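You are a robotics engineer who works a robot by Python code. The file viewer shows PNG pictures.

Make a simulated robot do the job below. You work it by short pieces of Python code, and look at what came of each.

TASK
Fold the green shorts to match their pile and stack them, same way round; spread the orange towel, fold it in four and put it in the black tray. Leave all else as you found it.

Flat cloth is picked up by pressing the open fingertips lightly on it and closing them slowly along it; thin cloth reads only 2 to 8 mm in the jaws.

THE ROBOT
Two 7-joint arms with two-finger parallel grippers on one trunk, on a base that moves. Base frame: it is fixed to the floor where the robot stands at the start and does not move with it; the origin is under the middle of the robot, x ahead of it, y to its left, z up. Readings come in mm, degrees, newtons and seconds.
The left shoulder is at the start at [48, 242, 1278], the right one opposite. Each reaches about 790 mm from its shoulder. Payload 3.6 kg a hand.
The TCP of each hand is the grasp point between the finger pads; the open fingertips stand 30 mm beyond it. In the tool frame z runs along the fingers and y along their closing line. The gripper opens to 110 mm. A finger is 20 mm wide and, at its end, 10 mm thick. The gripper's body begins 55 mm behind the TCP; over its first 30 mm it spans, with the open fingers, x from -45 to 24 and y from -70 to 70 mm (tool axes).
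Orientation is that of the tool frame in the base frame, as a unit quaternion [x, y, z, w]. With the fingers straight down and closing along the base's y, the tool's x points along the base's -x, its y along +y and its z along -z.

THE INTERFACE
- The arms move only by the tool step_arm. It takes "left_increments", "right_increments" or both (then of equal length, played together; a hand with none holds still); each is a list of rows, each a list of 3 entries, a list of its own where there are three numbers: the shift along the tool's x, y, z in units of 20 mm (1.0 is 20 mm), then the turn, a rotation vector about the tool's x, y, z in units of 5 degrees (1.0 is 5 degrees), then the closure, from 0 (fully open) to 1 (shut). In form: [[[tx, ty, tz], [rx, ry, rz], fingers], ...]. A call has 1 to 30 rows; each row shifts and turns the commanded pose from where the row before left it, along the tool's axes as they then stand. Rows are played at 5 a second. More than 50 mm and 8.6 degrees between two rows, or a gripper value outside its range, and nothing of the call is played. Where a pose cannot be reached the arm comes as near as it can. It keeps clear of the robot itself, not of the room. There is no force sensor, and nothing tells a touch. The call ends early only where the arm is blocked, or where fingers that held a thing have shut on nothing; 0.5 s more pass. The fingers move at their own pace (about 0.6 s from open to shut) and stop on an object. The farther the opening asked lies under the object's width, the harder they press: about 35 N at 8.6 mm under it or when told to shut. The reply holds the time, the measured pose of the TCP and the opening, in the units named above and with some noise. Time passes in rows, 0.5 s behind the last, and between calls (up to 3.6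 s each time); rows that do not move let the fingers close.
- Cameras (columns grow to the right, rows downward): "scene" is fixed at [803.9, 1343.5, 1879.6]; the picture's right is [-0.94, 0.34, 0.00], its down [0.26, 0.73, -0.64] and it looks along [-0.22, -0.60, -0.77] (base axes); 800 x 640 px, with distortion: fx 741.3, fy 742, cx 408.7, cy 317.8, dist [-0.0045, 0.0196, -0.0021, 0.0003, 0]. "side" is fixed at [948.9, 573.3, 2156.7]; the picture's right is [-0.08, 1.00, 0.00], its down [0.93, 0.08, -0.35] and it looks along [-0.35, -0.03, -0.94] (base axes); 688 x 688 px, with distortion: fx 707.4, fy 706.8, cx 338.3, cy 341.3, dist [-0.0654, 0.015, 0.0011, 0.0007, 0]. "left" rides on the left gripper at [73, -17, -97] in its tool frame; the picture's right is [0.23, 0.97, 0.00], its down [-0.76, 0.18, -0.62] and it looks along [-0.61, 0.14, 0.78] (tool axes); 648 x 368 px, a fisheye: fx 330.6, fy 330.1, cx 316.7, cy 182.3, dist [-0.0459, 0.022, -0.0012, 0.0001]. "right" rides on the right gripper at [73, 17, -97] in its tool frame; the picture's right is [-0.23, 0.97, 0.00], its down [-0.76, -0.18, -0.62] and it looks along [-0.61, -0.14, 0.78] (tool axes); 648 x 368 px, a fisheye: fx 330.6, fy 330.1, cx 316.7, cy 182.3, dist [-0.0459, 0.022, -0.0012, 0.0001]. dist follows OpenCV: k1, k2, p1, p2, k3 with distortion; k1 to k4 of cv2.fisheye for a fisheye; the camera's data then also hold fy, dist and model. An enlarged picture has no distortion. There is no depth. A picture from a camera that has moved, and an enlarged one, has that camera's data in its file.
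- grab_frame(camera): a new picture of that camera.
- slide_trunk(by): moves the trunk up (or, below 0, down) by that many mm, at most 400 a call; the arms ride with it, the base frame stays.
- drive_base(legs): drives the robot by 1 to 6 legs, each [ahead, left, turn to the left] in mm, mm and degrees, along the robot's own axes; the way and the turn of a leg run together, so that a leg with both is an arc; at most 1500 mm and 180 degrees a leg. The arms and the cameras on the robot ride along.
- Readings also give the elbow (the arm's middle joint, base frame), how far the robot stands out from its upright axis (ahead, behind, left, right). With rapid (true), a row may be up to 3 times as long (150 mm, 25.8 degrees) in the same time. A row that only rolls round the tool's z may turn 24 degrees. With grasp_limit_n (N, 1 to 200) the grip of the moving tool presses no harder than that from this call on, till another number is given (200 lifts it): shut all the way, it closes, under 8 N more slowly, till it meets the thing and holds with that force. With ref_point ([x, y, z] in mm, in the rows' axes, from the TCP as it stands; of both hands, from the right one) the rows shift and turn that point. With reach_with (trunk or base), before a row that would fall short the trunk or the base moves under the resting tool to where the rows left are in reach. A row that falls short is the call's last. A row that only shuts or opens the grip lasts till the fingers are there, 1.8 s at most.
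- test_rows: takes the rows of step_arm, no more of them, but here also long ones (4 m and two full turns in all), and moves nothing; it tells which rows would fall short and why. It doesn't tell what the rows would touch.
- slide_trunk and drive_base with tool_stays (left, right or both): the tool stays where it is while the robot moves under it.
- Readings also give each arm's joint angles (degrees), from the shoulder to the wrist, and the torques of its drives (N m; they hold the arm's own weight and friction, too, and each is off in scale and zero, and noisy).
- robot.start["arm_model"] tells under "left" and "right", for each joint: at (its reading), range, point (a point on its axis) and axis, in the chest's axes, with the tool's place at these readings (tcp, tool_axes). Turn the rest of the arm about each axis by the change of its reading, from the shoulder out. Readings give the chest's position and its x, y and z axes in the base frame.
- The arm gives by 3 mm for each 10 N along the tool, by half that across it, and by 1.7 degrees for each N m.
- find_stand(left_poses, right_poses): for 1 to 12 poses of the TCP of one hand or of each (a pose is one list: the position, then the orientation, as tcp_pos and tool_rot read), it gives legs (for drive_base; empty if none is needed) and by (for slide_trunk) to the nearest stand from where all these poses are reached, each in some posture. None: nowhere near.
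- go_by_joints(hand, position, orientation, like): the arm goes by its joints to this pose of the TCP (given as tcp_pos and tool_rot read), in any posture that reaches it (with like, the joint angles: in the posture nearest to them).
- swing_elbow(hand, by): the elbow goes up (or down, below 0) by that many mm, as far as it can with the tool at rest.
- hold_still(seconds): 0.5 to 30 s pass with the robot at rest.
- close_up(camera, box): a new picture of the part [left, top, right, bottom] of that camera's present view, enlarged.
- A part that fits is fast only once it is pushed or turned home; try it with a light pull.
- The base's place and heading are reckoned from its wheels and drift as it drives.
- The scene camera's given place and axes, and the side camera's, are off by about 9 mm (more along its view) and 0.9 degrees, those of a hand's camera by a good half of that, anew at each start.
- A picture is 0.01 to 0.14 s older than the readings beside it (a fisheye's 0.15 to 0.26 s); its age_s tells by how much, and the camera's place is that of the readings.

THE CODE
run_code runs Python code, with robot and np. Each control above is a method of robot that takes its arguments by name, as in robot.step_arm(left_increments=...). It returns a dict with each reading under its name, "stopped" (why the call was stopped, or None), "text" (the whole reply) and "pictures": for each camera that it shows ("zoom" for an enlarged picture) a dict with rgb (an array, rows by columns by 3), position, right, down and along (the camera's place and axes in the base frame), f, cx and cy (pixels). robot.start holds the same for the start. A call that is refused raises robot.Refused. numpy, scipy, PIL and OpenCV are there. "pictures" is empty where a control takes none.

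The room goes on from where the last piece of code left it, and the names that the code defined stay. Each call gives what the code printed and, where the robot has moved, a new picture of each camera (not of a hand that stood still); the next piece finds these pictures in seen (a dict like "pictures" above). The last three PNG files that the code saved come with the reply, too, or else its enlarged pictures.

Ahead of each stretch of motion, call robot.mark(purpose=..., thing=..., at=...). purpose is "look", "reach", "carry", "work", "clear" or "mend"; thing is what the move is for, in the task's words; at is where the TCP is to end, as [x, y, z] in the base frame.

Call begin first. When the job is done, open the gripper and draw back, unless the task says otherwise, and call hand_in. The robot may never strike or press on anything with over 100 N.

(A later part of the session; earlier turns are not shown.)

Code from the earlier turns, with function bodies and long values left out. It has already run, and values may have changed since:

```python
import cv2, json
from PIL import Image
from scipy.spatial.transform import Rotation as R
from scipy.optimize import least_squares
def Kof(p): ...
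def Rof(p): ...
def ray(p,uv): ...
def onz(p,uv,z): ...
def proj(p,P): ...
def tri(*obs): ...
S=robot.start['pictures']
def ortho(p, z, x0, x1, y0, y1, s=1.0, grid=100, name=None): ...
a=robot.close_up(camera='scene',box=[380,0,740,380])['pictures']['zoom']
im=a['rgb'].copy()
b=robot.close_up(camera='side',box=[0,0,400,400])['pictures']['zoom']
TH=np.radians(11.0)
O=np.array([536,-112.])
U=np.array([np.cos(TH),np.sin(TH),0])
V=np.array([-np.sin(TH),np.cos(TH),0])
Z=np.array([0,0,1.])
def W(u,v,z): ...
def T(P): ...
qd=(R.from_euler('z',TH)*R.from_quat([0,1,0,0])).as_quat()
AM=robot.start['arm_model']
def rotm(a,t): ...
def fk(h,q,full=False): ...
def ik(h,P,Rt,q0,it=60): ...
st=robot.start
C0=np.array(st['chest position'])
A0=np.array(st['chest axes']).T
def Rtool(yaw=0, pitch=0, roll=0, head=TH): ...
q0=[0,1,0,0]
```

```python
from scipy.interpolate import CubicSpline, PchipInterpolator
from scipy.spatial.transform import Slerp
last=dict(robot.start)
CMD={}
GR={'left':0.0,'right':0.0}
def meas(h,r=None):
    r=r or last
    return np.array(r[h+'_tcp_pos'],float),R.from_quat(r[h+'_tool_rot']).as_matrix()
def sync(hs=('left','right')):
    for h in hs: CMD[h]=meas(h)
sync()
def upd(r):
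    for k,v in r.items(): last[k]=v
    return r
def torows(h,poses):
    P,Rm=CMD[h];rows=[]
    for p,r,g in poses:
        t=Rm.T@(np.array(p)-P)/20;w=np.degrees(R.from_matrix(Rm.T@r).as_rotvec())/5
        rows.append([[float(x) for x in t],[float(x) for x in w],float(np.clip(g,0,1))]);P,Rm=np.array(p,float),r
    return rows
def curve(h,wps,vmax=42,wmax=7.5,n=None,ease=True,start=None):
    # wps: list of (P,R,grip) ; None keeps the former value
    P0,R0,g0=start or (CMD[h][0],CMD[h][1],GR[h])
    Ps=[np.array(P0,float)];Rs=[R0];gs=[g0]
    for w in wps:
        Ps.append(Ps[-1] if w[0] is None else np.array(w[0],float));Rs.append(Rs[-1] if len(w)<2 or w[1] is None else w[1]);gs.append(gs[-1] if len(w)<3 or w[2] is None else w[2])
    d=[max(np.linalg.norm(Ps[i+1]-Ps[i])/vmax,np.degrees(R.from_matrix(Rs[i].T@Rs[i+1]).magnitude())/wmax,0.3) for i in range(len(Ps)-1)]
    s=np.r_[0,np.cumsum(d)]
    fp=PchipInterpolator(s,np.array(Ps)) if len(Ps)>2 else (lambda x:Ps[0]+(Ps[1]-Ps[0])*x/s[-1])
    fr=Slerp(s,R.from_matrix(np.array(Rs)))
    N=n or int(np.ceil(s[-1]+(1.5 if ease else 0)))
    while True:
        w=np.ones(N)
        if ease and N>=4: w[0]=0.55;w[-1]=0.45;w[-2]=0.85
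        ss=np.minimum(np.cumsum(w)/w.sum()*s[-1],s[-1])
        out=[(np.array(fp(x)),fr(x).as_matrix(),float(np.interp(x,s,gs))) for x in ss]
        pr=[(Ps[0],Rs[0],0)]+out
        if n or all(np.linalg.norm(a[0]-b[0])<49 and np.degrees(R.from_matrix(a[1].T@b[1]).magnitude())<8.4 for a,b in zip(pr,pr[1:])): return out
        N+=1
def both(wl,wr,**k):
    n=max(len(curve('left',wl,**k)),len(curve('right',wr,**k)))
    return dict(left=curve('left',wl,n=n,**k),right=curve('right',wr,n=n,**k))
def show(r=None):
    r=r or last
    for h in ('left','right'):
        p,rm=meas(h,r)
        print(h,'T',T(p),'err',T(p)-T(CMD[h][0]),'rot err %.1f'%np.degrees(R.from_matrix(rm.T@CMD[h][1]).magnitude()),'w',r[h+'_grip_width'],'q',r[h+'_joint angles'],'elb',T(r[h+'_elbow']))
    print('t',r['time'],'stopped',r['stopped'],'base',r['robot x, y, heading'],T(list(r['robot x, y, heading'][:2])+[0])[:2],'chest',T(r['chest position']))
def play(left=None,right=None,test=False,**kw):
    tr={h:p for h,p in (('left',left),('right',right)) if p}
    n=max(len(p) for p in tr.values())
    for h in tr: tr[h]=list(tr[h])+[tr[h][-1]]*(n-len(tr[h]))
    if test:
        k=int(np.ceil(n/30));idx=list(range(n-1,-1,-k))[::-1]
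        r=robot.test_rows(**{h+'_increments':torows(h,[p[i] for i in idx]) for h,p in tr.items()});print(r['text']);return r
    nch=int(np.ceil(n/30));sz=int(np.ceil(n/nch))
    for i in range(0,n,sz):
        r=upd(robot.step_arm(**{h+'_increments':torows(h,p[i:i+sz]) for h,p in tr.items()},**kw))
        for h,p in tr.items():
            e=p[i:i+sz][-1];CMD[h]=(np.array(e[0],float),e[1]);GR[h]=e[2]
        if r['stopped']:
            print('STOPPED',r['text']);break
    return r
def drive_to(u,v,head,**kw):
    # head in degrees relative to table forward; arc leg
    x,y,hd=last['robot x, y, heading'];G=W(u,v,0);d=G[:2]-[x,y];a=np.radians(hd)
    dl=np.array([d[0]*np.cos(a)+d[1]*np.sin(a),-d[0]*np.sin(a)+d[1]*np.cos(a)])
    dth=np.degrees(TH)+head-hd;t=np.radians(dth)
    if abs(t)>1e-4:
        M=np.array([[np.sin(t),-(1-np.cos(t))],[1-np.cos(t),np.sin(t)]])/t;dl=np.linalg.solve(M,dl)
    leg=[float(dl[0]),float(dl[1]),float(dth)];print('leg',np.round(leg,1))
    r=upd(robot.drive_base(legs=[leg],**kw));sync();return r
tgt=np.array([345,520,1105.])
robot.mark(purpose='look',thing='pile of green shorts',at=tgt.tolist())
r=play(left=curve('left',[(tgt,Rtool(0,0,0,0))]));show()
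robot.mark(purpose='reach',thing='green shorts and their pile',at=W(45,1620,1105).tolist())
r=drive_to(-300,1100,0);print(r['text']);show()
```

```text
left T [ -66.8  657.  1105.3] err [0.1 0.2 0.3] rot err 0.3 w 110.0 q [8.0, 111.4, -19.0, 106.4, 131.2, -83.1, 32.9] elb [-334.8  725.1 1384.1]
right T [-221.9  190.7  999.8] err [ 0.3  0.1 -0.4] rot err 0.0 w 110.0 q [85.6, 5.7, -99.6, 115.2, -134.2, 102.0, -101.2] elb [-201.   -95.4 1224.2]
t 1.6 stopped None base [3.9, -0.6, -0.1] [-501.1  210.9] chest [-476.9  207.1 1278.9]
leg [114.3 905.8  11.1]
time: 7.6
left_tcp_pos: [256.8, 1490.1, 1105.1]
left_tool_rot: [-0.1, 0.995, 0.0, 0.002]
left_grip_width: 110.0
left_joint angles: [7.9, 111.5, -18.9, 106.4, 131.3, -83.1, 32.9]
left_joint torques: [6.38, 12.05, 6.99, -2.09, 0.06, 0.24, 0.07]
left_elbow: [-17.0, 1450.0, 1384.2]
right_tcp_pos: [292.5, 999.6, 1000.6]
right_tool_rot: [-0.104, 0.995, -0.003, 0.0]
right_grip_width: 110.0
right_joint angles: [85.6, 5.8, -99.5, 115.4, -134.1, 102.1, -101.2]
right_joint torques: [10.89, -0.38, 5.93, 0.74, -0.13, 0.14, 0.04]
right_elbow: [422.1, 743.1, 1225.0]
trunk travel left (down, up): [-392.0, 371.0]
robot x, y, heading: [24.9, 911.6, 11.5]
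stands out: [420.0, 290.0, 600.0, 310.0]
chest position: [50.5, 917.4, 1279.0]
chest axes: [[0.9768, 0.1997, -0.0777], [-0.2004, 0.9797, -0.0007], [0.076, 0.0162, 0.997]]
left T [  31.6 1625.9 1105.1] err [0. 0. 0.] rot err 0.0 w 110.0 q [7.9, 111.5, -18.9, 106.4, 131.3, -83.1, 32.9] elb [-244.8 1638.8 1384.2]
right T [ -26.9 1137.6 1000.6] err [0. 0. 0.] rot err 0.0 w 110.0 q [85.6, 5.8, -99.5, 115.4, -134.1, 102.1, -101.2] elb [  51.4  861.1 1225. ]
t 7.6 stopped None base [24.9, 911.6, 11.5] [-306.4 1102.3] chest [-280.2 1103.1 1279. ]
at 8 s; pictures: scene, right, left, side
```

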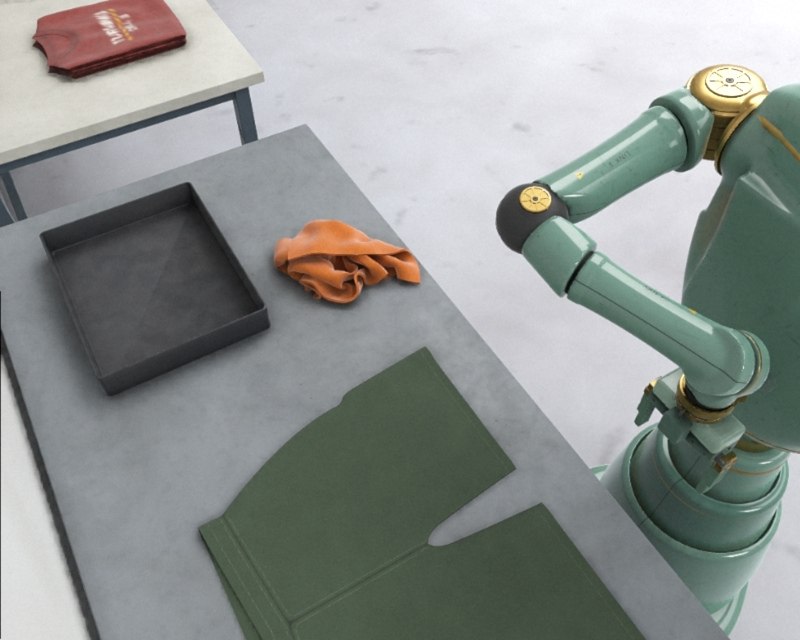

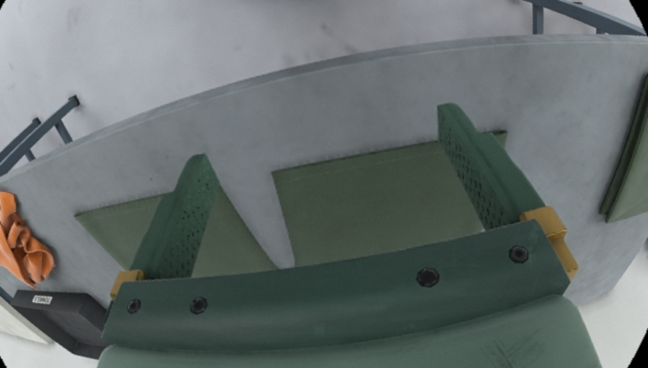

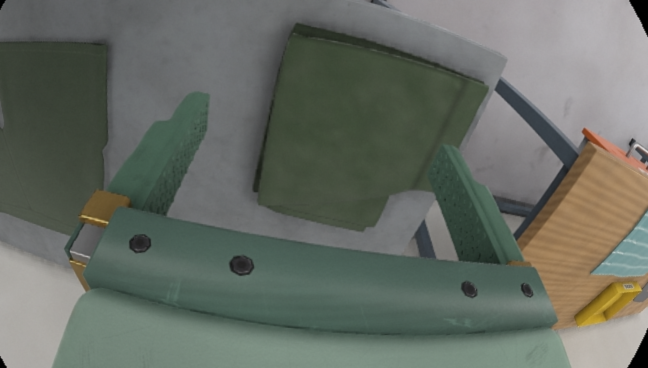

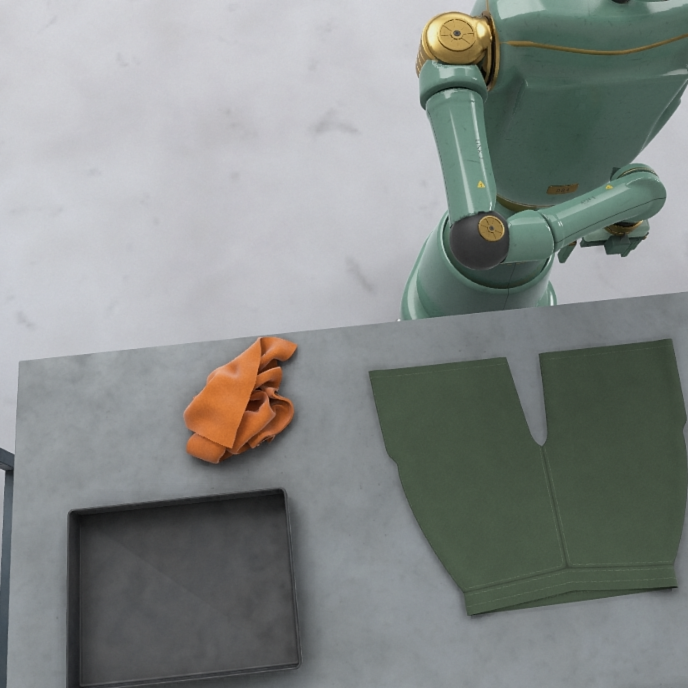

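```python
S1=dict(seen)
def orthoT(p,z,u0,u1,v0,v1,s=1.0,grid=50,name=None,gain=1.0):
    us=np.arange(u1,u0,-1/s); vs=np.arange(v1,v0,-1/s)
    X,Y=np.meshgrid(us,vs,indexing='ij')
    P=np.r_[O,z]+X.ravel()[:,None]*U+Y.ravel()[:,None]*V
    uv=proj(p,P).reshape(X.shape+(2,)).astype(np.float32)
    im=cv2.remap(np.ascontiguousarray(p['rgb']),uv[...,0],uv[...,1],cv2.INTER_CUBIC)
    im=np.clip(im.astype(float)*gain,0,255).astype(np.uint8)
    if grid:
        ov=im.copy()
        for x in range(int(np.ceil(u0/grid))*grid,int(u1),grid):
            r=int((u1-x)*s); cv2.line(ov,(0,r),(im.shape[1],r),(255,255,0),1)
            for i in (im,ov): cv2.putText(i,str(x),(2,r-2),0,0.4,(255,255,0),1)
        for y in range(int(np.ceil(v0/grid))*grid,int(v1),grid):
            c=int((v1-y)*s); cv2.line(ov,(c,0),(c,im.shape[0]),(255,255,0),1)
            for i in (im,ov): cv2.putText(i,str(y),(c+2,12),0,0.4,(255,255,0),1)
        im=cv2.addWeighted(im,0.8,ov,0.2,0)
    if name: Image.fromarray(im).save(name)
    return im
def zoom(cam,box,name=None,gain=1.0,gamma=1.0):
    a=robot.close_up(camera=cam,box=[int(x) for x in box])['pictures']['zoom']
    if name: Image.fromarray(np.clip(255*(a['rgb']/255.)**gamma*gain,0,255).astype(np.uint8)).save(name)
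    return a
pl=zoom('left',[240,10,500,250],'a.png',1.3,0.8)
pr=zoom('right',[570,40,648,240],'b.png',1.3,0.8)
orthoT(pl,845,-20,400,1450,1900,2,name='c.png',gain=1.6);
```

```text
at 8 s; pictures: a.png, b.png, c.png
```

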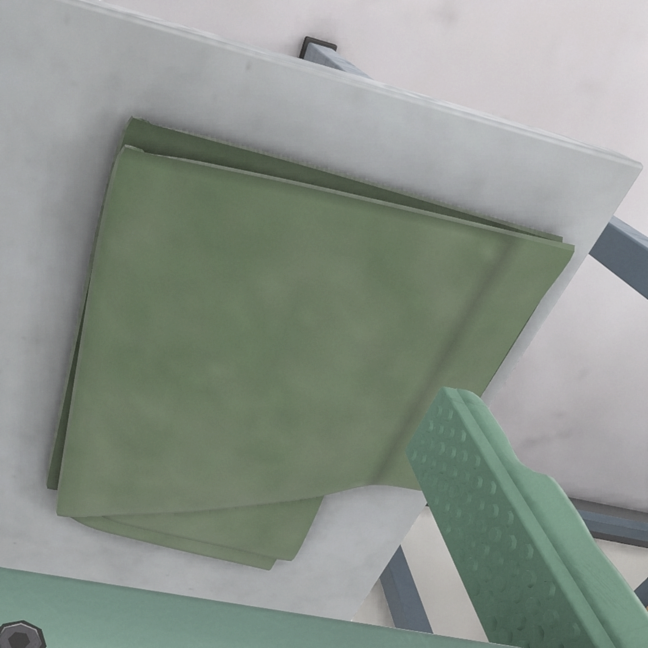

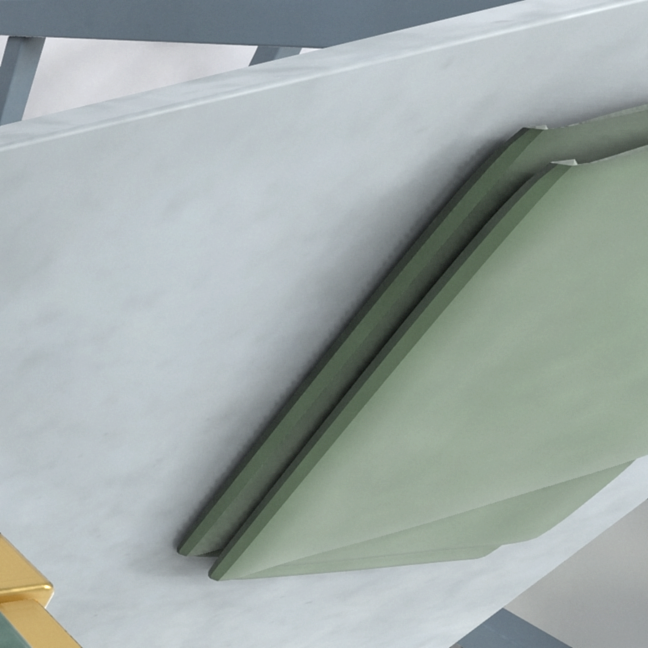

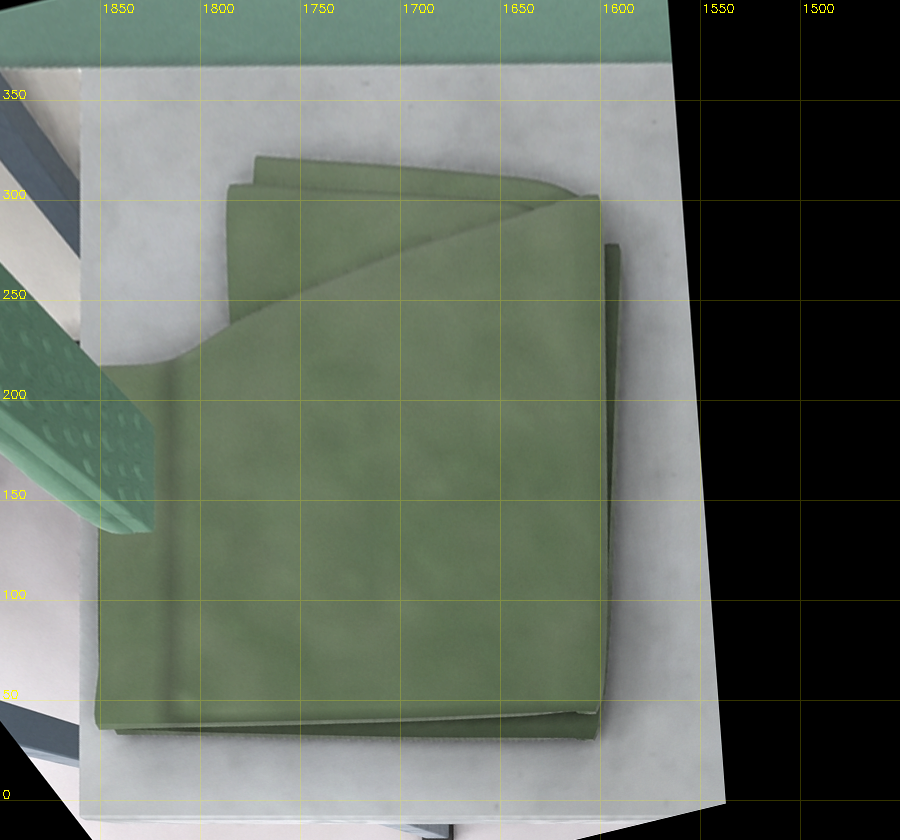

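```python
for k,a,b in (('topNR',(122,149),(556,164)),('topFR',(58,515),(215,579)),('lowNR',(131,119),(526,128)),('lowFR',(48,488),(181,554)),('hemtop',(294,559),(540,541)),('hemlow',(271,569),(488,556))):
    X,e=tri((pl,a),(pr,b));print(k,T(X),e)
for k,a,b in (('hemL_out',(108,44),(507,131)),):
    X,e=tri((S1['left'],a),(S1['right'],b));print(k,T(X),e)
for k,b in (('hemL_out',(507,131)),('hemL_in',(272,171)),('hemR_out',(76,214))):
    print(k,T(onz(S1['right'],b,812)))
for k,b in (('hemL_out',(671,338)),('hemL_in',(539,353)),('hemR_in',(506,357)),('hemR_out',(369,371)),('crotch',(542,446)),('waistR',(468,616)),('waistL',(678,587))):
    print(k,T(onz(S1['side'],b,815)))
z1=zoom('left',[285,10,345,60],'a.png',1.4,0.7)
z2=zoom('left',[440,60,510,130],'b.png',1.4,0.7)
z3=zoom('left',[330,160,440,250],'c.png',1.4,0.7)
```

```text
topNR [  52.9 1601.   811.5] [1.2, 1.2]
topFR [ 327.5 1602.1  815.4] [2.6, 2.6]
lowNR [  41.2 1602.6  793.7] [0.7, 0.7]
lowFR [ 317.  1590.1  797.9] [2.3, 2.3]
hemtop [ 335.5 1804.1  810.8] [2.4, 2.4]
hemlow [ 353.2 1790.4  807.8] [3.8, 3.8]
hemL_out [ 103.8 1337.   796.8] [2.0, 2.0]
hemL_out [  95.7 1327.8  812. ]
hemL_in [  97.8 1060.6  812. ]
hemR_out [107.1 725.  812. ]
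hemL_out [  96.3 1330.9  815. ]
hemL_in [  98.9 1050.2  815. ]
hemR_in [100.1 981.7 815. ]
hemR_out [ 99.7 703.  815. ]
crotch [ 287.5 1016.6  815. ]
waistR [576.4 822.2 815. ]
waistL [ 573.6 1213.3  815. ]
at 8 s; pictures: a.png, b.png, c.png
```

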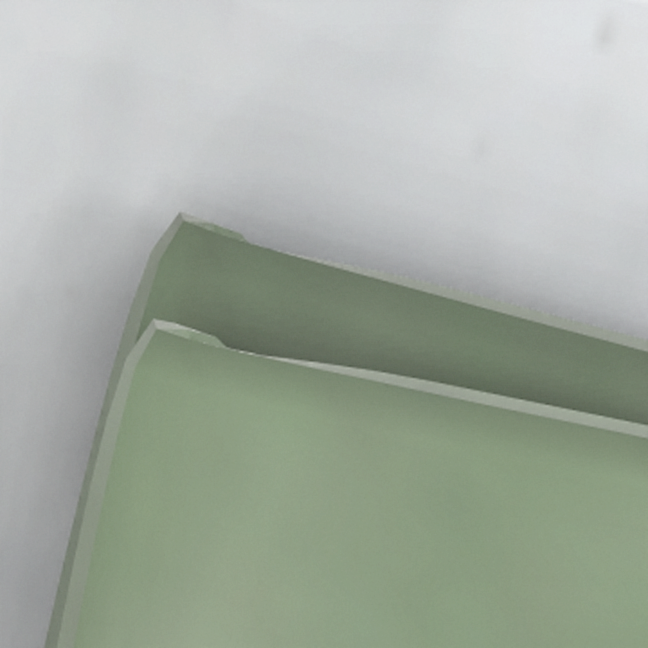

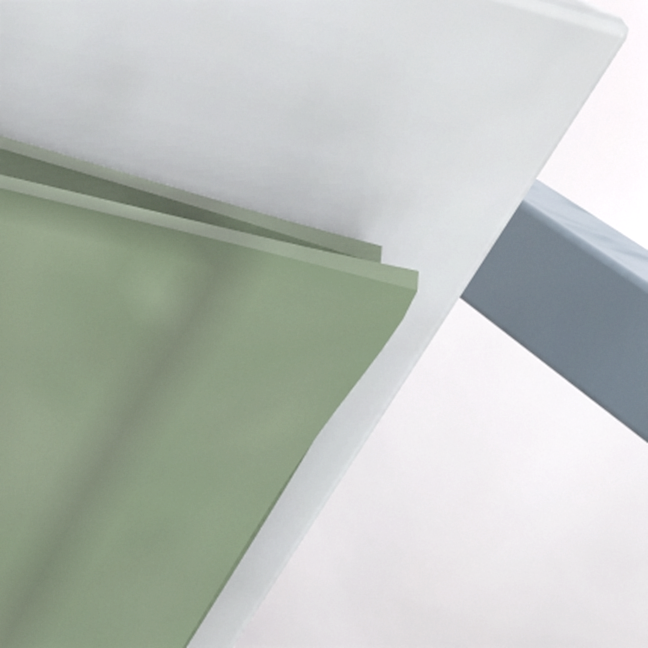

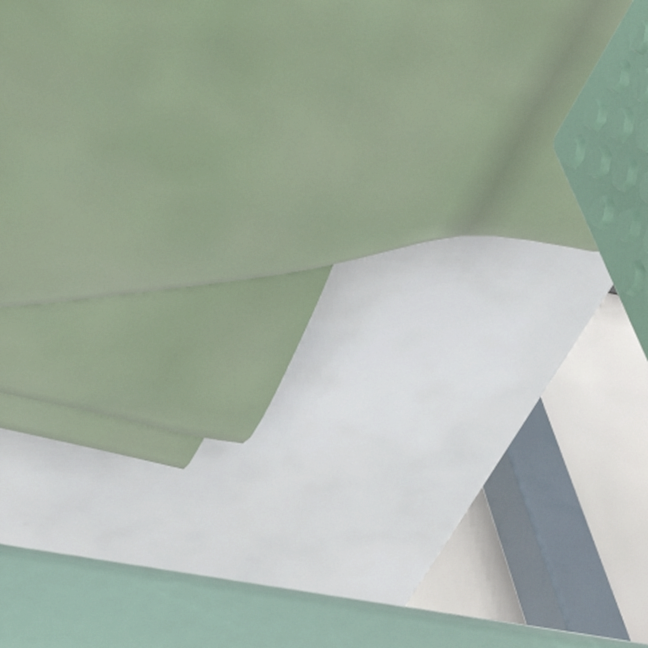

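```python
def montage(items,name,half=10,sc=8,cols=6):
    tiles=[]
    for lab,p,uv in items:
        M=np.array([[1/sc,0,uv[0]-half],[0,1/sc,uv[1]-half]],float)
        t=cv2.warpAffine(np.ascontiguousarray(p['rgb']),M,(2*half*sc,2*half*sc),flags=cv2.INTER_CUBIC|cv2.WARP_INVERSE_MAP)
        t=np.clip((t-np.percentile(t,1))*255./(np.percentile(t,99)-np.percentile(t,1)+1),0,255).astype(np.uint8).copy()
        c=half*sc;cv2.drawMarker(t,(c,c),(255,0,0),cv2.MARKER_CROSS,2*sc,1);cv2.putText(t,lab,(2,12),0,0.4,(255,255,0),1);cv2.rectangle(t,(0,0),(2*c-1,2*c-1),(0,0,255),1)
        tiles.append(t)
    while len(tiles)%cols: tiles.append(np.zeros_like(tiles[0]))
    Image.fromarray(np.vstack([np.hstack(tiles[i:i+cols]) for i in range(0,len(tiles),cols)])).save(name)
IM={'sc':S['scene'],'sd':S['side'],'l0':S['left'],'r0':S['right'],'l1':S1['left'],'r1':S1['right']}
OBS={'tc':{'sc':(307,124),'sd':(20,361),'r0':(257,234)},
'hRo':{'sc':(426,347),'sd':(369,371),'l0':(381,228),'r1':(76,214)},
'hRi':{'sc':(515,468),'sd':(506,357),'l0':(558,223)},
'hLi':{'sc':(542,503),'sd':(539,353),'l0':(586,223),'r1':(272,171)},
'hLo':{'sd':(671,338),'l1':(108,44),'r1':(507,131)},
'cr':{'sc':(429,543),'sd':(542,446),'l1':(3,129)},
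'wR':{'sc':(199,527),'sd':(468,616)},
'tw':{'sc':(420,283),'sd':(297,345),'l0':(256,175),'r0':(615,138)},
't1':{'sc':(189,183),'sd':(68,511),'r1':(18,290)},
't2':{'sc':(266,307),'sd':(285,489),'r1':(90,294)},
't3':{'sc':(103,380),'sd':(301,665)},
'notchL':{'sd':(684,432),'l1':(104,151)},
'footR':{'l0':(146,35),'r0':(306,74),'r1':(75,101)},
'footL':{'l0':(595,79),'l1':(377,3)},
}
items=[(k+' '+c,IM[c],uv) for k,d in OBS.items() for c,uv in d.items()]
montage(items,'a.png',cols=7)
```

```text
at 8 s; pictures: a.png
```

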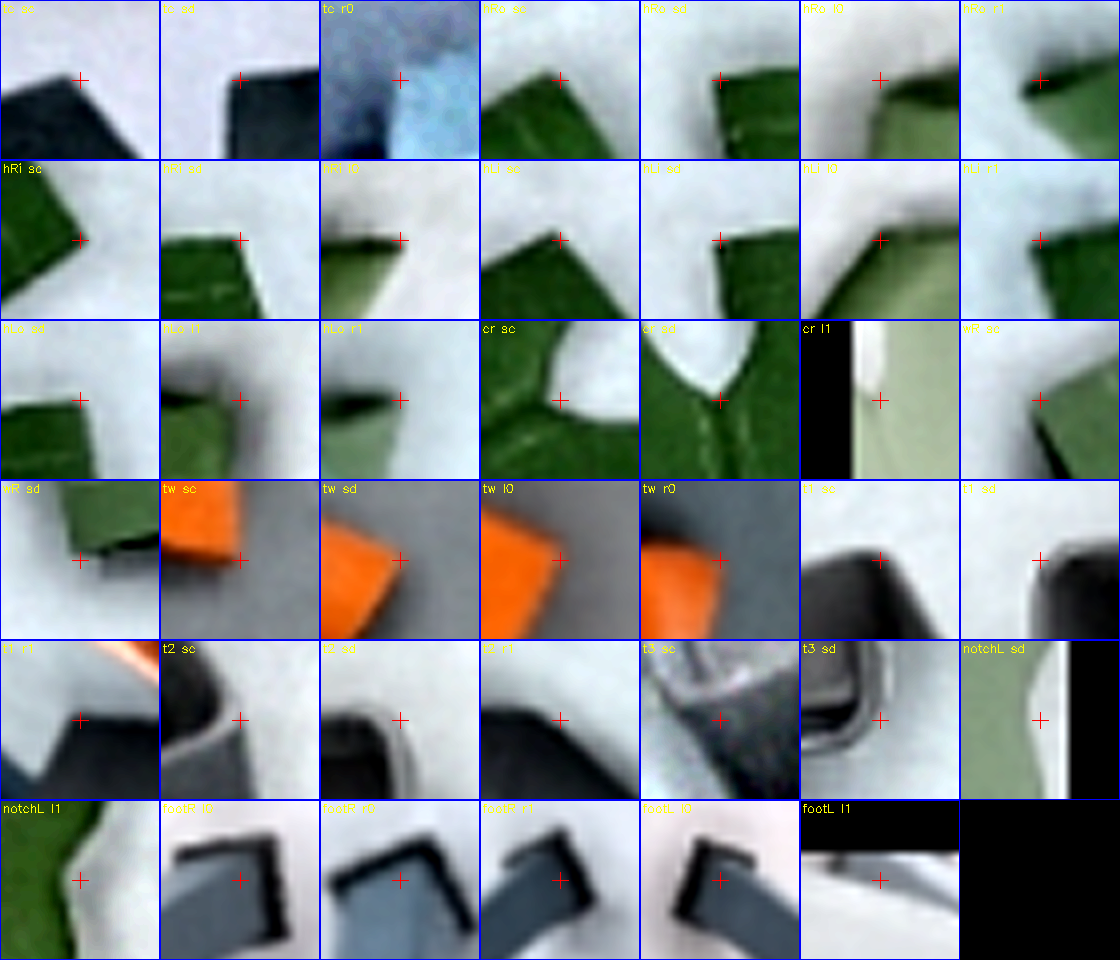

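```python
OBS={'tc':{'sc':(305.6,123.4),'sd':(18.6,361.2)},
'hRo':{'sc':(425.4,345.6),'sd':(368.2,370.9),'l0':(381,230),'r1':(73.7,215.8)},
'hRi':{'sc':(515.7,467.8),'sd':(505.7,356.6),'l0':(558.4,223.5)},
'hLi':{'sc':(541.5,501.8),'sd':(538.4,353),'l0':(585.5,222),'r1':(270.6,171.4)},
'hLo':{'sd':(671.6,337.9),'l1':(106.2,44.8),'r1':(507.2,130.8)},
'cr':{'sc':(427.3,543.2),'sd':(541.6,445.7),'l1':(1.2,128.3)},
'wR':{'sc':(198,528),'sd':(467.2,615.6)},
'tw':{'sc':(419.8,283),'sd':(297.2,344.3),'l0':(255.8,173.2),'r0':(615,137.8)},
'notchL':{'sd':(682.5,430),'l1':(102,151)},
'footR':{'l0':(150.2,29.2),'r0':(310,68.4),'r1':(75.4,94.6)},
'pNR':{'pl':(122,149),'pr':(556,164)},'pFR':{'pl':(58,515),'pr':(215,579)},'lNR':{'pl':(131,119),'pr':(526,128)},'lFR':{'pl':(48,488),'pr':(181,554)},
}
IM['pl']=pl;IM['pr']=pr
CAM={'sc':'scene','sd':'side','l0':'left','l1':'left','pl':'left','r0':'right','r1':'right','pr':'right'}
STAND={'l1':1,'pl':1,'r1':1,'pr':1}
flat=['hRo','hRi','hLi','hLo','cr','notchL']
names=list(OBS);cams=['scene','side','left','right']
def corr(p,c,odo=None,ctr=None):
    q=dict(p);Rc=Rof(p);Rn=R.from_rotvec(np.radians(c[3:])).as_matrix()@Rc;pos=np.array(p['position'],float)+Rc.T@c[:3]
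    if odo is not None:
        Rz=R.from_euler('z',odo[2],degrees=True).as_matrix();ctr=np.array([ctr[0],ctr[1],0.]);pos=Rz@(pos-ctr)+ctr+[odo[0],odo[1],0];Rn=Rn@Rz.T
    q['position']=pos;q['right'],q['down'],q['along']=Rn;return q
B1=last['robot x, y, heading']
def res(x):
    C=dict(zip(cams,x[:24].reshape(4,6)));odo=x[24:27];zt=x[27];X=dict(zip(names,x[28:].reshape(-1,3)))
    r=[]
    for c in cams:
        s=[5,5,9,.55,.55,.55] if c in('scene','side') else [3,3,3,.33,.33,.33]
        r+=list(C[c]/s)
    r+=list(odo/[12,12,0.7])
    for k,d in OBS.items():
        for i,uv in d.items():
            q=corr(IM[i],C[CAM[i]],odo if i in STAND else None,B1)
            r+=list((proj(q,X[k])-uv)/(2.5 if i in('pl','pr') else 0.7))
    for k in flat: r.append((X[k][2]-zt-3)/1.5)
    r.append((X['tc'][2]-zt)/1);r.append((X['footR'][2]-3)/3)
    return np.array(r)
x0=np.r_[np.zeros(27),810,np.concatenate([tri(*[(IM[i],uv) for i,uv in OBS[k].items()])[0] for k in names])]
s=least_squares(res,x0,x_scale='jac');x=s.x;cov=np.linalg.inv(s.jac.T@s.jac);sd=np.sqrt(np.diag(cov))
np.set_printoptions(precision=2)
print('cost',s.cost,len(s.fun)-len(x));CAL=dict(zip(cams,x[:24].reshape(4,6)));print(CAL);print('odo',x[24:27],sd[24:27],'zt',x[27],sd[27])
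for k,X in zip(names,x[28:].reshape(-1,3)): print(k,T(X))
np.set_printoptions(precision=1)
```

```text
cost 12.262889333852572 41
{'scene': array([ 0.08,  0.73, -2.8 ,  0.67,  0.15,  0.35]), 'side': array([ 0.93,  1.24,  7.37,  0.46, -0.19, -0.05]), 'left': array([-2.27, -1.07,  1.36,  0.21, -0.25,  0.32]), 'right': array([ 1.25,  1.14, -3.07, -0.18, -0.08, -0.66])}
odo [ 1.22  1.41 -0.32] [3.25 3.9  0.23] zt 798.5320637798882 2.4708553523080687
tc [  9.93   0.32 798.53]
hRo [109.   706.58 803.82]
hRi [107.99 987.02 800.32]
hLi [ 107.4  1055.34  800.  ]
hLo [ 107.48 1337.64  802.72]
cr [ 295.98 1021.82  800.79]
wR [585.5  825.51 802.46]
tw [ 36.48 569.27 799.62]
notchL [ 298.58 1308.21  801.55]
footR [40.32 55.62  2.48]
pNR [  57.23 1598.99  820.82]
pFR [ 331.59 1599.9   820.75]
lNR [  45.94 1600.49  803.35]
lFR [ 321.   1588.15  803.41]
at 8 s; pictures: none, as the robot has not moved
```

```python
ZT=799.0;ODO=x[24:27].copy()
# work in the robot's present reckoning: fixed cameras are carried into it
def fixcam(p,cam):
    q=corr(p,CAL[cam])
    if cam in('scene','side'):
        Rz=R.from_euler('z',-ODO[2],degrees=True).as_matrix();c=np.array([ODOC[0],ODOC[1],0.])
        q['position']=Rz@(q['position']-c-[ODO[0],ODO[1],0])+c
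        q['right'],q['down'],q['along']=Rof(q)@Rz.T
    return q
ODOC=B1[:2]
def zoomc(cam,box,name=None,gain=1.0,gamma=1.0): return fixcam(zoom(cam,box,name,gain,gamma),cam)
orthoT(fixcam(pl,'left'),822,-20,400,1500,1950,2,name='a.png',gain=1.6)
sz=zoomc('side',[350,300,688,640])
orthoT(sz,803,-20,640,660,1400,1.4,name='b.png',gain=1.5)
print('left foot',T(onz(fixcam(pl,'left'),(305,38),0)),T(onz(fixcam(pl,'left'),(336,42),0)),'table corner',T(onz(fixcam(pl,'left'),(640,168),ZT)))
for k,uv in (('waistNear',(573,247)),('foldNear',(122,149)),('foldFar',(58,515)),('waistseamFar',(375,485)),('hemOut',(294,559)),('hemOutLow',(271,569))):
    print(k,T(onz(fixcam(pl,'left'),uv,820 if 'hem' not in k else 812)))
```

```text
left foot [  33.3 1827.7    0. ] [  26.7 1875.8    0. ] table corner [  -3.2 1888.9  799. ]
waistNear [  41.7 1865.4  820. ]
foldNear [  53.6 1599.7  820. ]
foldFar [ 328.1 1602.3  820. ]
waistseamFar [ 238.6 1831.3  820. ]
hemOut [ 337.9 1804.5  812. ]
hemOutLow [ 354.6 1789.6  812. ]
at 8 s; pictures: a.png, b.png
```

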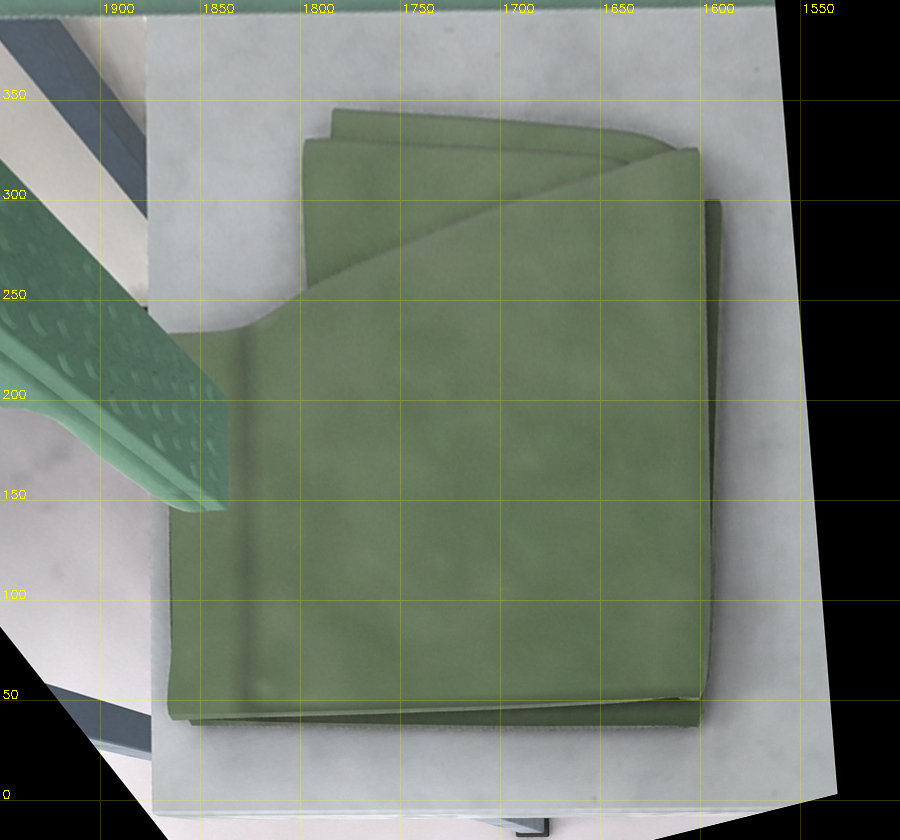

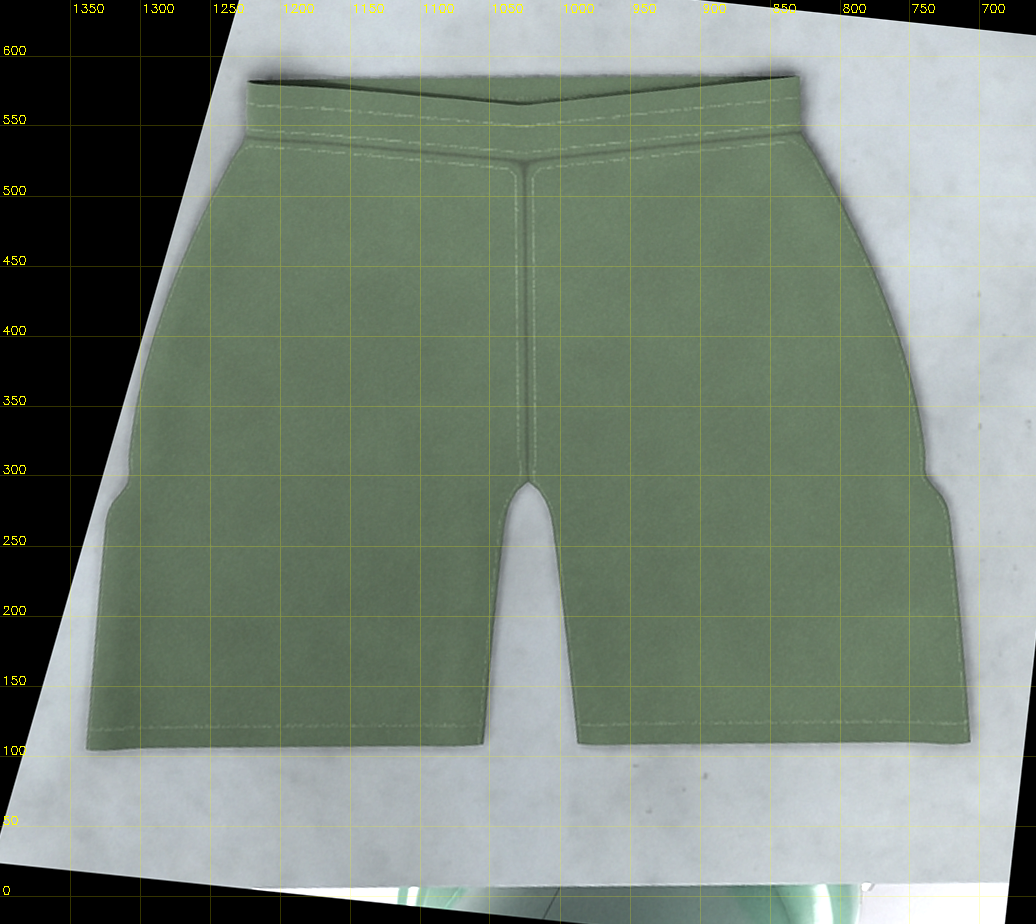

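```python
def ring(im,p,c,rx,ry,hd,col):
    t=np.linspace(0,2*np.pi,60);a=np.radians(hd)
    P=np.array(c)+np.c_[rx*np.cos(t)*np.cos(a)-ry*np.sin(t)*np.sin(a),rx*np.cos(t)*np.sin(a)+ry*np.sin(t)*np.cos(a),0*t]
    cv2.polylines(im,[proj(p,P).astype(np.int32)],True,col,1)
ims=[]
for key,cam,box,b in (('sc','scene',(400,0,660,380),robot.start['robot x, y, heading']),('sd','side',(0,0,300,360),robot.start['robot x, y, heading'])):
    p=corr(IM[key],CAL[cam]);sc=2.0
    im=cv2.resize(p['rgb'][box[1]:box[3],box[0]:box[2]],None,fx=sc,fy=sc,interpolation=cv2.INTER_CUBIC)
    q=dict(p);q['f']*=sc;q['fy']*=sc;q['cx']=(p['cx']-box[0])*sc+.5;q['cy']=(p['cy']-box[1])*sc+.5
    for z,rx,ry,col in ((520,165,165,(255,0,0)),(640,135,135,(255,255,0)),(760,105,105,(0,0,255)),(950,135,150,(255,0,255))):
        ring(im,q,[b[0],b[1],z],rx,ry,b[2],col)
    ims.append(np.pad(im,((0,760-im.shape[0]),(0,0),(0,0))))
Image.fromarray(np.hstack(ims)).save('a.png')
def relpose(P,Rm,stand,dz=0):
    # pose wanted from 'stand' (u,v,head) expressed as from the present stand
    x,y,hd=last['robot x, y, heading'];G=W(stand[0],stand[1],0)
    Rz=R.from_euler('z',hd-(np.degrees(TH)+stand[2]),degrees=True).as_matrix()
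    return Rz@(np.array(P)-G)+[x,y,-dz],Rz@Rm
def Rt(lu,lv,yaw=0):
    # fingers lean toward +u by lu, then toward +v by lv; closing line about v, turned by yaw
    return (R.from_euler('z',TH)*R.from_euler('x',lv,degrees=True)*R.from_euler('z',yaw,degrees=True)*R.from_euler('y',-lu,degrees=True)*R.from_quat([0,1,0,0])).as_matrix()
def tip(u,v,z,Rm): return W(u,v,z)-30*Rm[:,2]
print(T(W(0,0,0)+Rt(30,30)[:,2]*100))
def testseq(L,Rr,dz):
    l=[relpose(p,r,s,dz)+(0.5,) for p,r,s in L];rr=[relpose(p,r,s,dz)+(0.5,) for p,r,s in Rr]
    r=robot.test_rows(left_increments=torows('left',l),right_increments=torows('right',rr));return r
def fold1(s1,s2,lw=35,lh=10,yh=0):
    Rr=[(tip(555,1165,900,Rt(lw,0)),Rt(lw,0),s1),(tip(555,1165,800,Rt(lw,0)),Rt(lw,0),s1),(tip(550,1149,880,Rt(lw,10)),Rt(lw,10),s1),(tip(555,883,815,Rt(lw,35)),Rt(lw,35),s2),(tip(555,800,900,Rt(lw,35)),Rt(lw,35),s2)]
    L=[(tip(135,1275,900,Rt(lh,0)),Rt(lh,0),s1),(tip(135,1275,800,Rt(lh,0)),Rt(lh,0),s1),(tip(150,1149,1010,Rt(lh,15)),Rt(lh,15),s1),(tip(135,773,815,Rt(lh,35)),Rt(lh,35),s2),(tip(135,720,880,Rt(lh,35)),Rt(lh,35),s2)]
    return L,Rr
for th,v1 in ((55,880),(45,900),(45,950),(35,950)):
    r=testseq(*fold1((-175,v1,th),(-175,v1-250,th)),-50);print(th,v1,r['text'],'\n')
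print(r.keys())
```

```text
[ 50.   43.3 -75. ]
55 880 left hand would fall short: row 4, 5 (row 4: the arm would meet the robot's body; short by 51.0 mm and 4.0 degrees; no clear posture reaches the last pose from here; it does with the base -141.0 mm ahead and -141.0 to the left and the trunk moved by -300.0; with reach_with the robot looks for a place from which the rows are in reach)
right hand would fall short: row 4, 5 (row 4: joint 5 at its end (1 is at the shoulder); short by 7.0 mm and 2.0 degrees; another posture of the arm reaches the last pose; with reach_with the robot looks for a place from which the rows are in reach) 

45 900 left hand would fall short: row 4, 5 (row 4: the arm would meet the robot's body; short by 15.0 mm and 1.0 degrees; no clear posture reaches the last pose from here; it does with the base -71.0 mm ahead and -71.0 to the left and the trunk moved by -300.0; with reach_with the robot looks for a place from which the rows are in reach)
right hand would fall short: row 2, 3 (row 2: the arm is stretched; short by 41.0 mm and 0.0 degrees; another posture of the arm reaches the last pose; with reach_with the robot looks for a place from which the rows are in reach) 

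45 950 left hand would fall short: row 4, 5 (row 4: the arm would meet the robot's body; short by 74.0 mm and 6.0 degrees; no clear posture reaches the last pose from here; it does with the base -141.0 mm ahead and -141.0 to the left and the trunk moved by -300.0; with reach_with the robot looks for a place from which the rows are in reach) 

35 950 left hand would fall short: row 4, 5 (row 4: the arm would meet the robot's body; short by 20.0 mm and 2.0 degrees; no clear posture reaches the last pose from here; it does with the base 0.0 mm ahead and -200.0 to the left and the trunk moved by 150.0; with reach_with the robot looks for a place from which the rows are in reach)
right hand would fall short: row 2, 3 (row 2: the arm is stretched; short by 65.0 mm and 0.0 degrees; another posture of the arm reaches the last pose; with reach_with the robot looks for a place from which the rows are in reach) 

dict_keys(['stopped', 'text', 'left hand would fall short', 'right hand would fall short', 'pictures'])
at 8 s; pictures: scene, side, a.png
```

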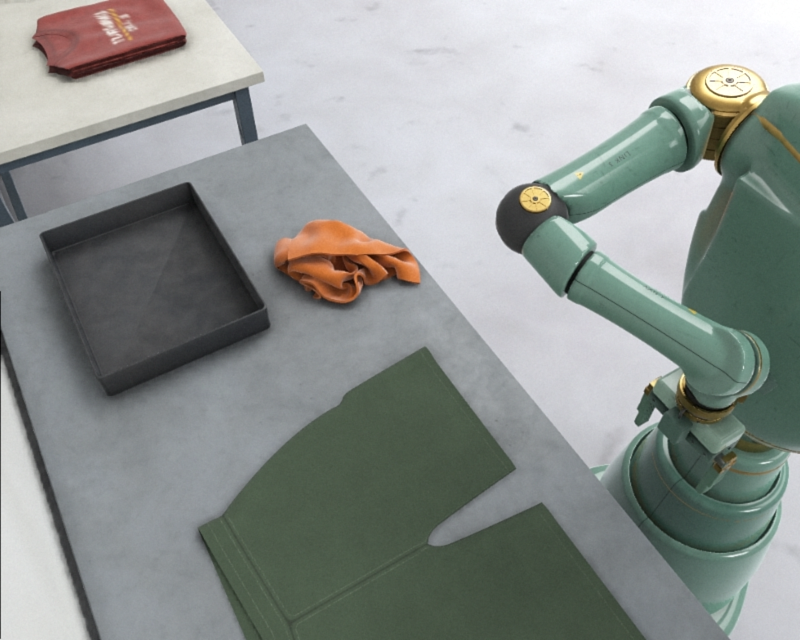

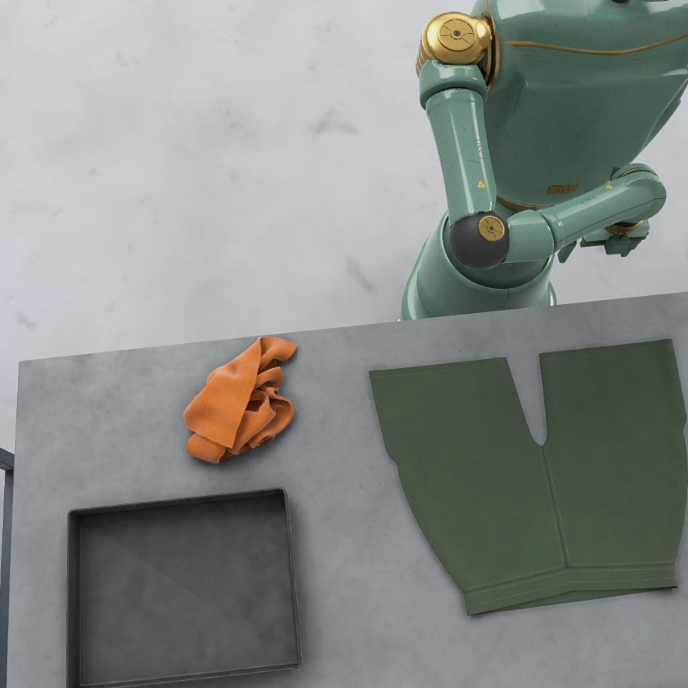

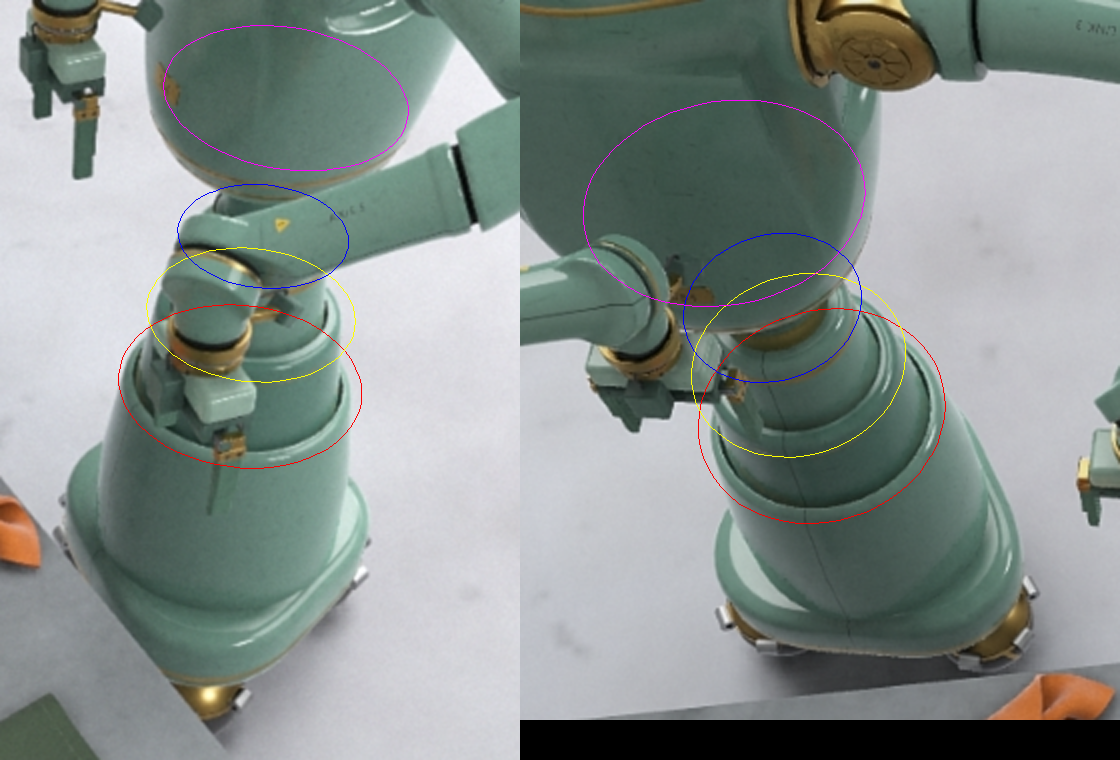

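```python
def fold1(s1,s2,lw=35,lh=10,rh=35,rw=30,yh=0,yw=0):
    a=lambda r:Rt(lw,r,yw); b=lambda r:Rt(lh,r,yh)
    Rr=[(tip(550,1165,900,a(0)),a(0),s1),(tip(550,1165,800,a(0)),a(0),s1),(tip(545,1155,870,a(10)),a(10),s1),(tip(550,883,815,a(rw)),a(rw),s2),(tip(550,830,880,a(rw)),a(rw),s2)]
    L=[(tip(135,1275,900,b(0)),b(0),s1),(tip(135,1275,800,b(0)),b(0),s1),(tip(150,1120,1010,b(10)),b(10),s1),(tip(135,773,815,b(rh)),b(rh),s2),(tip(135,735,870,b(rh)),b(rh),s2)]
    return L,Rr
def brief(r):
    return ' | '.join(k[0]+':'+str(r[k])[:75] for k in r if 'fall short' in k) or 'OK '+r['text'][:60]
import itertools
for th,v1,ur in ((50,860,-185),(55,820,-185),(60,820,-190),(65,800,-200)):
  for lh,yh,rh in ((0,0,25),(-15,0,25),(0,180,25),(15,180,35)):
    r=testseq(*fold1((ur,v1,th),(ur,v1-265,th),lw=40,lh=lh,yh=yh,rh=rh),-50);print(th,v1,lh,yh,rh,brief(r))
```

```text
50 860 0 0 25 l:row 5 (row 5: the arm would meet the robot's body; short by 52.0 mm and 0.0 | r:row 2, 3 (row 2: the arm is stretched; short by 55.0 mm and 0.0 degrees; an
50 860 -15 0 25 l:row 2, 4, 5 (row 2: the arm is stretched; short by 34.0 mm and 0.0 degrees; | r:row 2, 3 (row 2: the arm is stretched; short by 55.0 mm and 0.0 degrees; an
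50 860 0 180 25 l:row 1, 2, 3, 4, 5 (row 1: joint 3, 7 at its end (1 is at the shoulder); sho | r:row 2, 3 (row 2: the arm is stretched; short by 55.0 mm and 0.0 degrees; an
50 860 15 180 35 l:row 1, 2, 3, 4, 5 (row 1: joint 3, 7 at its end (1 is at the shoulder); sho | r:row 2, 3 (row 2: the arm is stretched; short by 55.0 mm and 0.0 degrees; an
55 820 0 0 25 l:row 5 (row 5: the arm would meet the robot's body; short by 52.0 mm and 0.0 | r:row 2, 3 (row 2: the arm is stretched; short by 86.0 mm and 0.0 degrees; an
55 820 -15 0 25 l:row 1, 2, 3, 4, 5 (row 1: the arm is stretched; short by 26.0 mm and 2.0 de | r:row 2, 3 (row 2: the arm is stretched; short by 86.0 mm and 0.0 degrees; an
55 820 0 180 25 l:row 1, 2, 3, 4, 5 (row 1: joint 3, 7 at its end (1 is at the shoulder); sho | r:row 2, 3 (row 2: the arm is stretched; short by 86.0 mm and 0.0 degrees; an
55 820 15 180 35 l:row 1, 2, 3, 4, 5 (row 1: joint 3, 7 at its end (1 is at the shoulder); sho | r:row 2, 3 (row 2: the arm is stretched; short by 86.0 mm and 0.0 degrees; an
60 820 0 0 25 l:row 2, 4, 5 (row 2: joint 2 at its end (1 is at the shoulder); short by 78. | r:row 2, 3 (row 2: the arm is stretched; short by 34.0 mm and 0.0 degrees; an
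60 820 -15 0 25 l:row 1, 2, 3, 4, 5 (row 1: joint 2 at its end (1 is at the shoulder); short  | r:row 2, 3 (row 2: the arm is stretched; short by 34.0 mm and 0.0 degrees; an
60 820 0 180 25 l:row 1, 2, 3, 4, 5 (row 1: joint 3, 5, 7 at its end (1 is at the shoulder);  | r:row 2, 3 (row 2: the arm is stretched; short by 34.0 mm and 0.0 degrees; an
60 820 15 180 35 l:row 1, 2, 3, 4, 5 (row 1: joint 3, 5, 7 at its end (1 is at the shoulder);  | r:row 2, 3 (row 2: the arm is stretched; short by 34.0 mm and 0.0 degrees; an
65 800 0 0 25 l:row 1, 2, 3, 4, 5 (row 1: joint 2 at its end (1 is at the shoulder); short  | r:row 2, 3 (row 2: the arm is stretched; short by 43.0 mm and 0.0 degrees; an
65 800 -15 0 25 l:row 1, 2, 3, 4, 5 (row 1: joint 2 at its end (1 is at the shoulder); short  | r:row 2, 3 (row 2: the arm is stretched; short by 43.0 mm and 0.0 degrees; an
65 800 0 180 25 l:row 1, 2, 3, 4, 5 (row 1: joint 2, 7 at its end (1 is at the shoulder); sho | r:row 2, 3 (row 2: the arm is stretched; short by 43.0 mm and 0.0 degrees; an
65 800 15 180 35 l:row 1, 2, 3, 4, 5 (row 1: joint 2, 7 at its end (1 is at the shoulder); sho | r:row 2, 3 (row 2: the arm is stretched; short by 43.0 mm and 0.0 degrees; an
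at 8 s; pictures: scene, side
```

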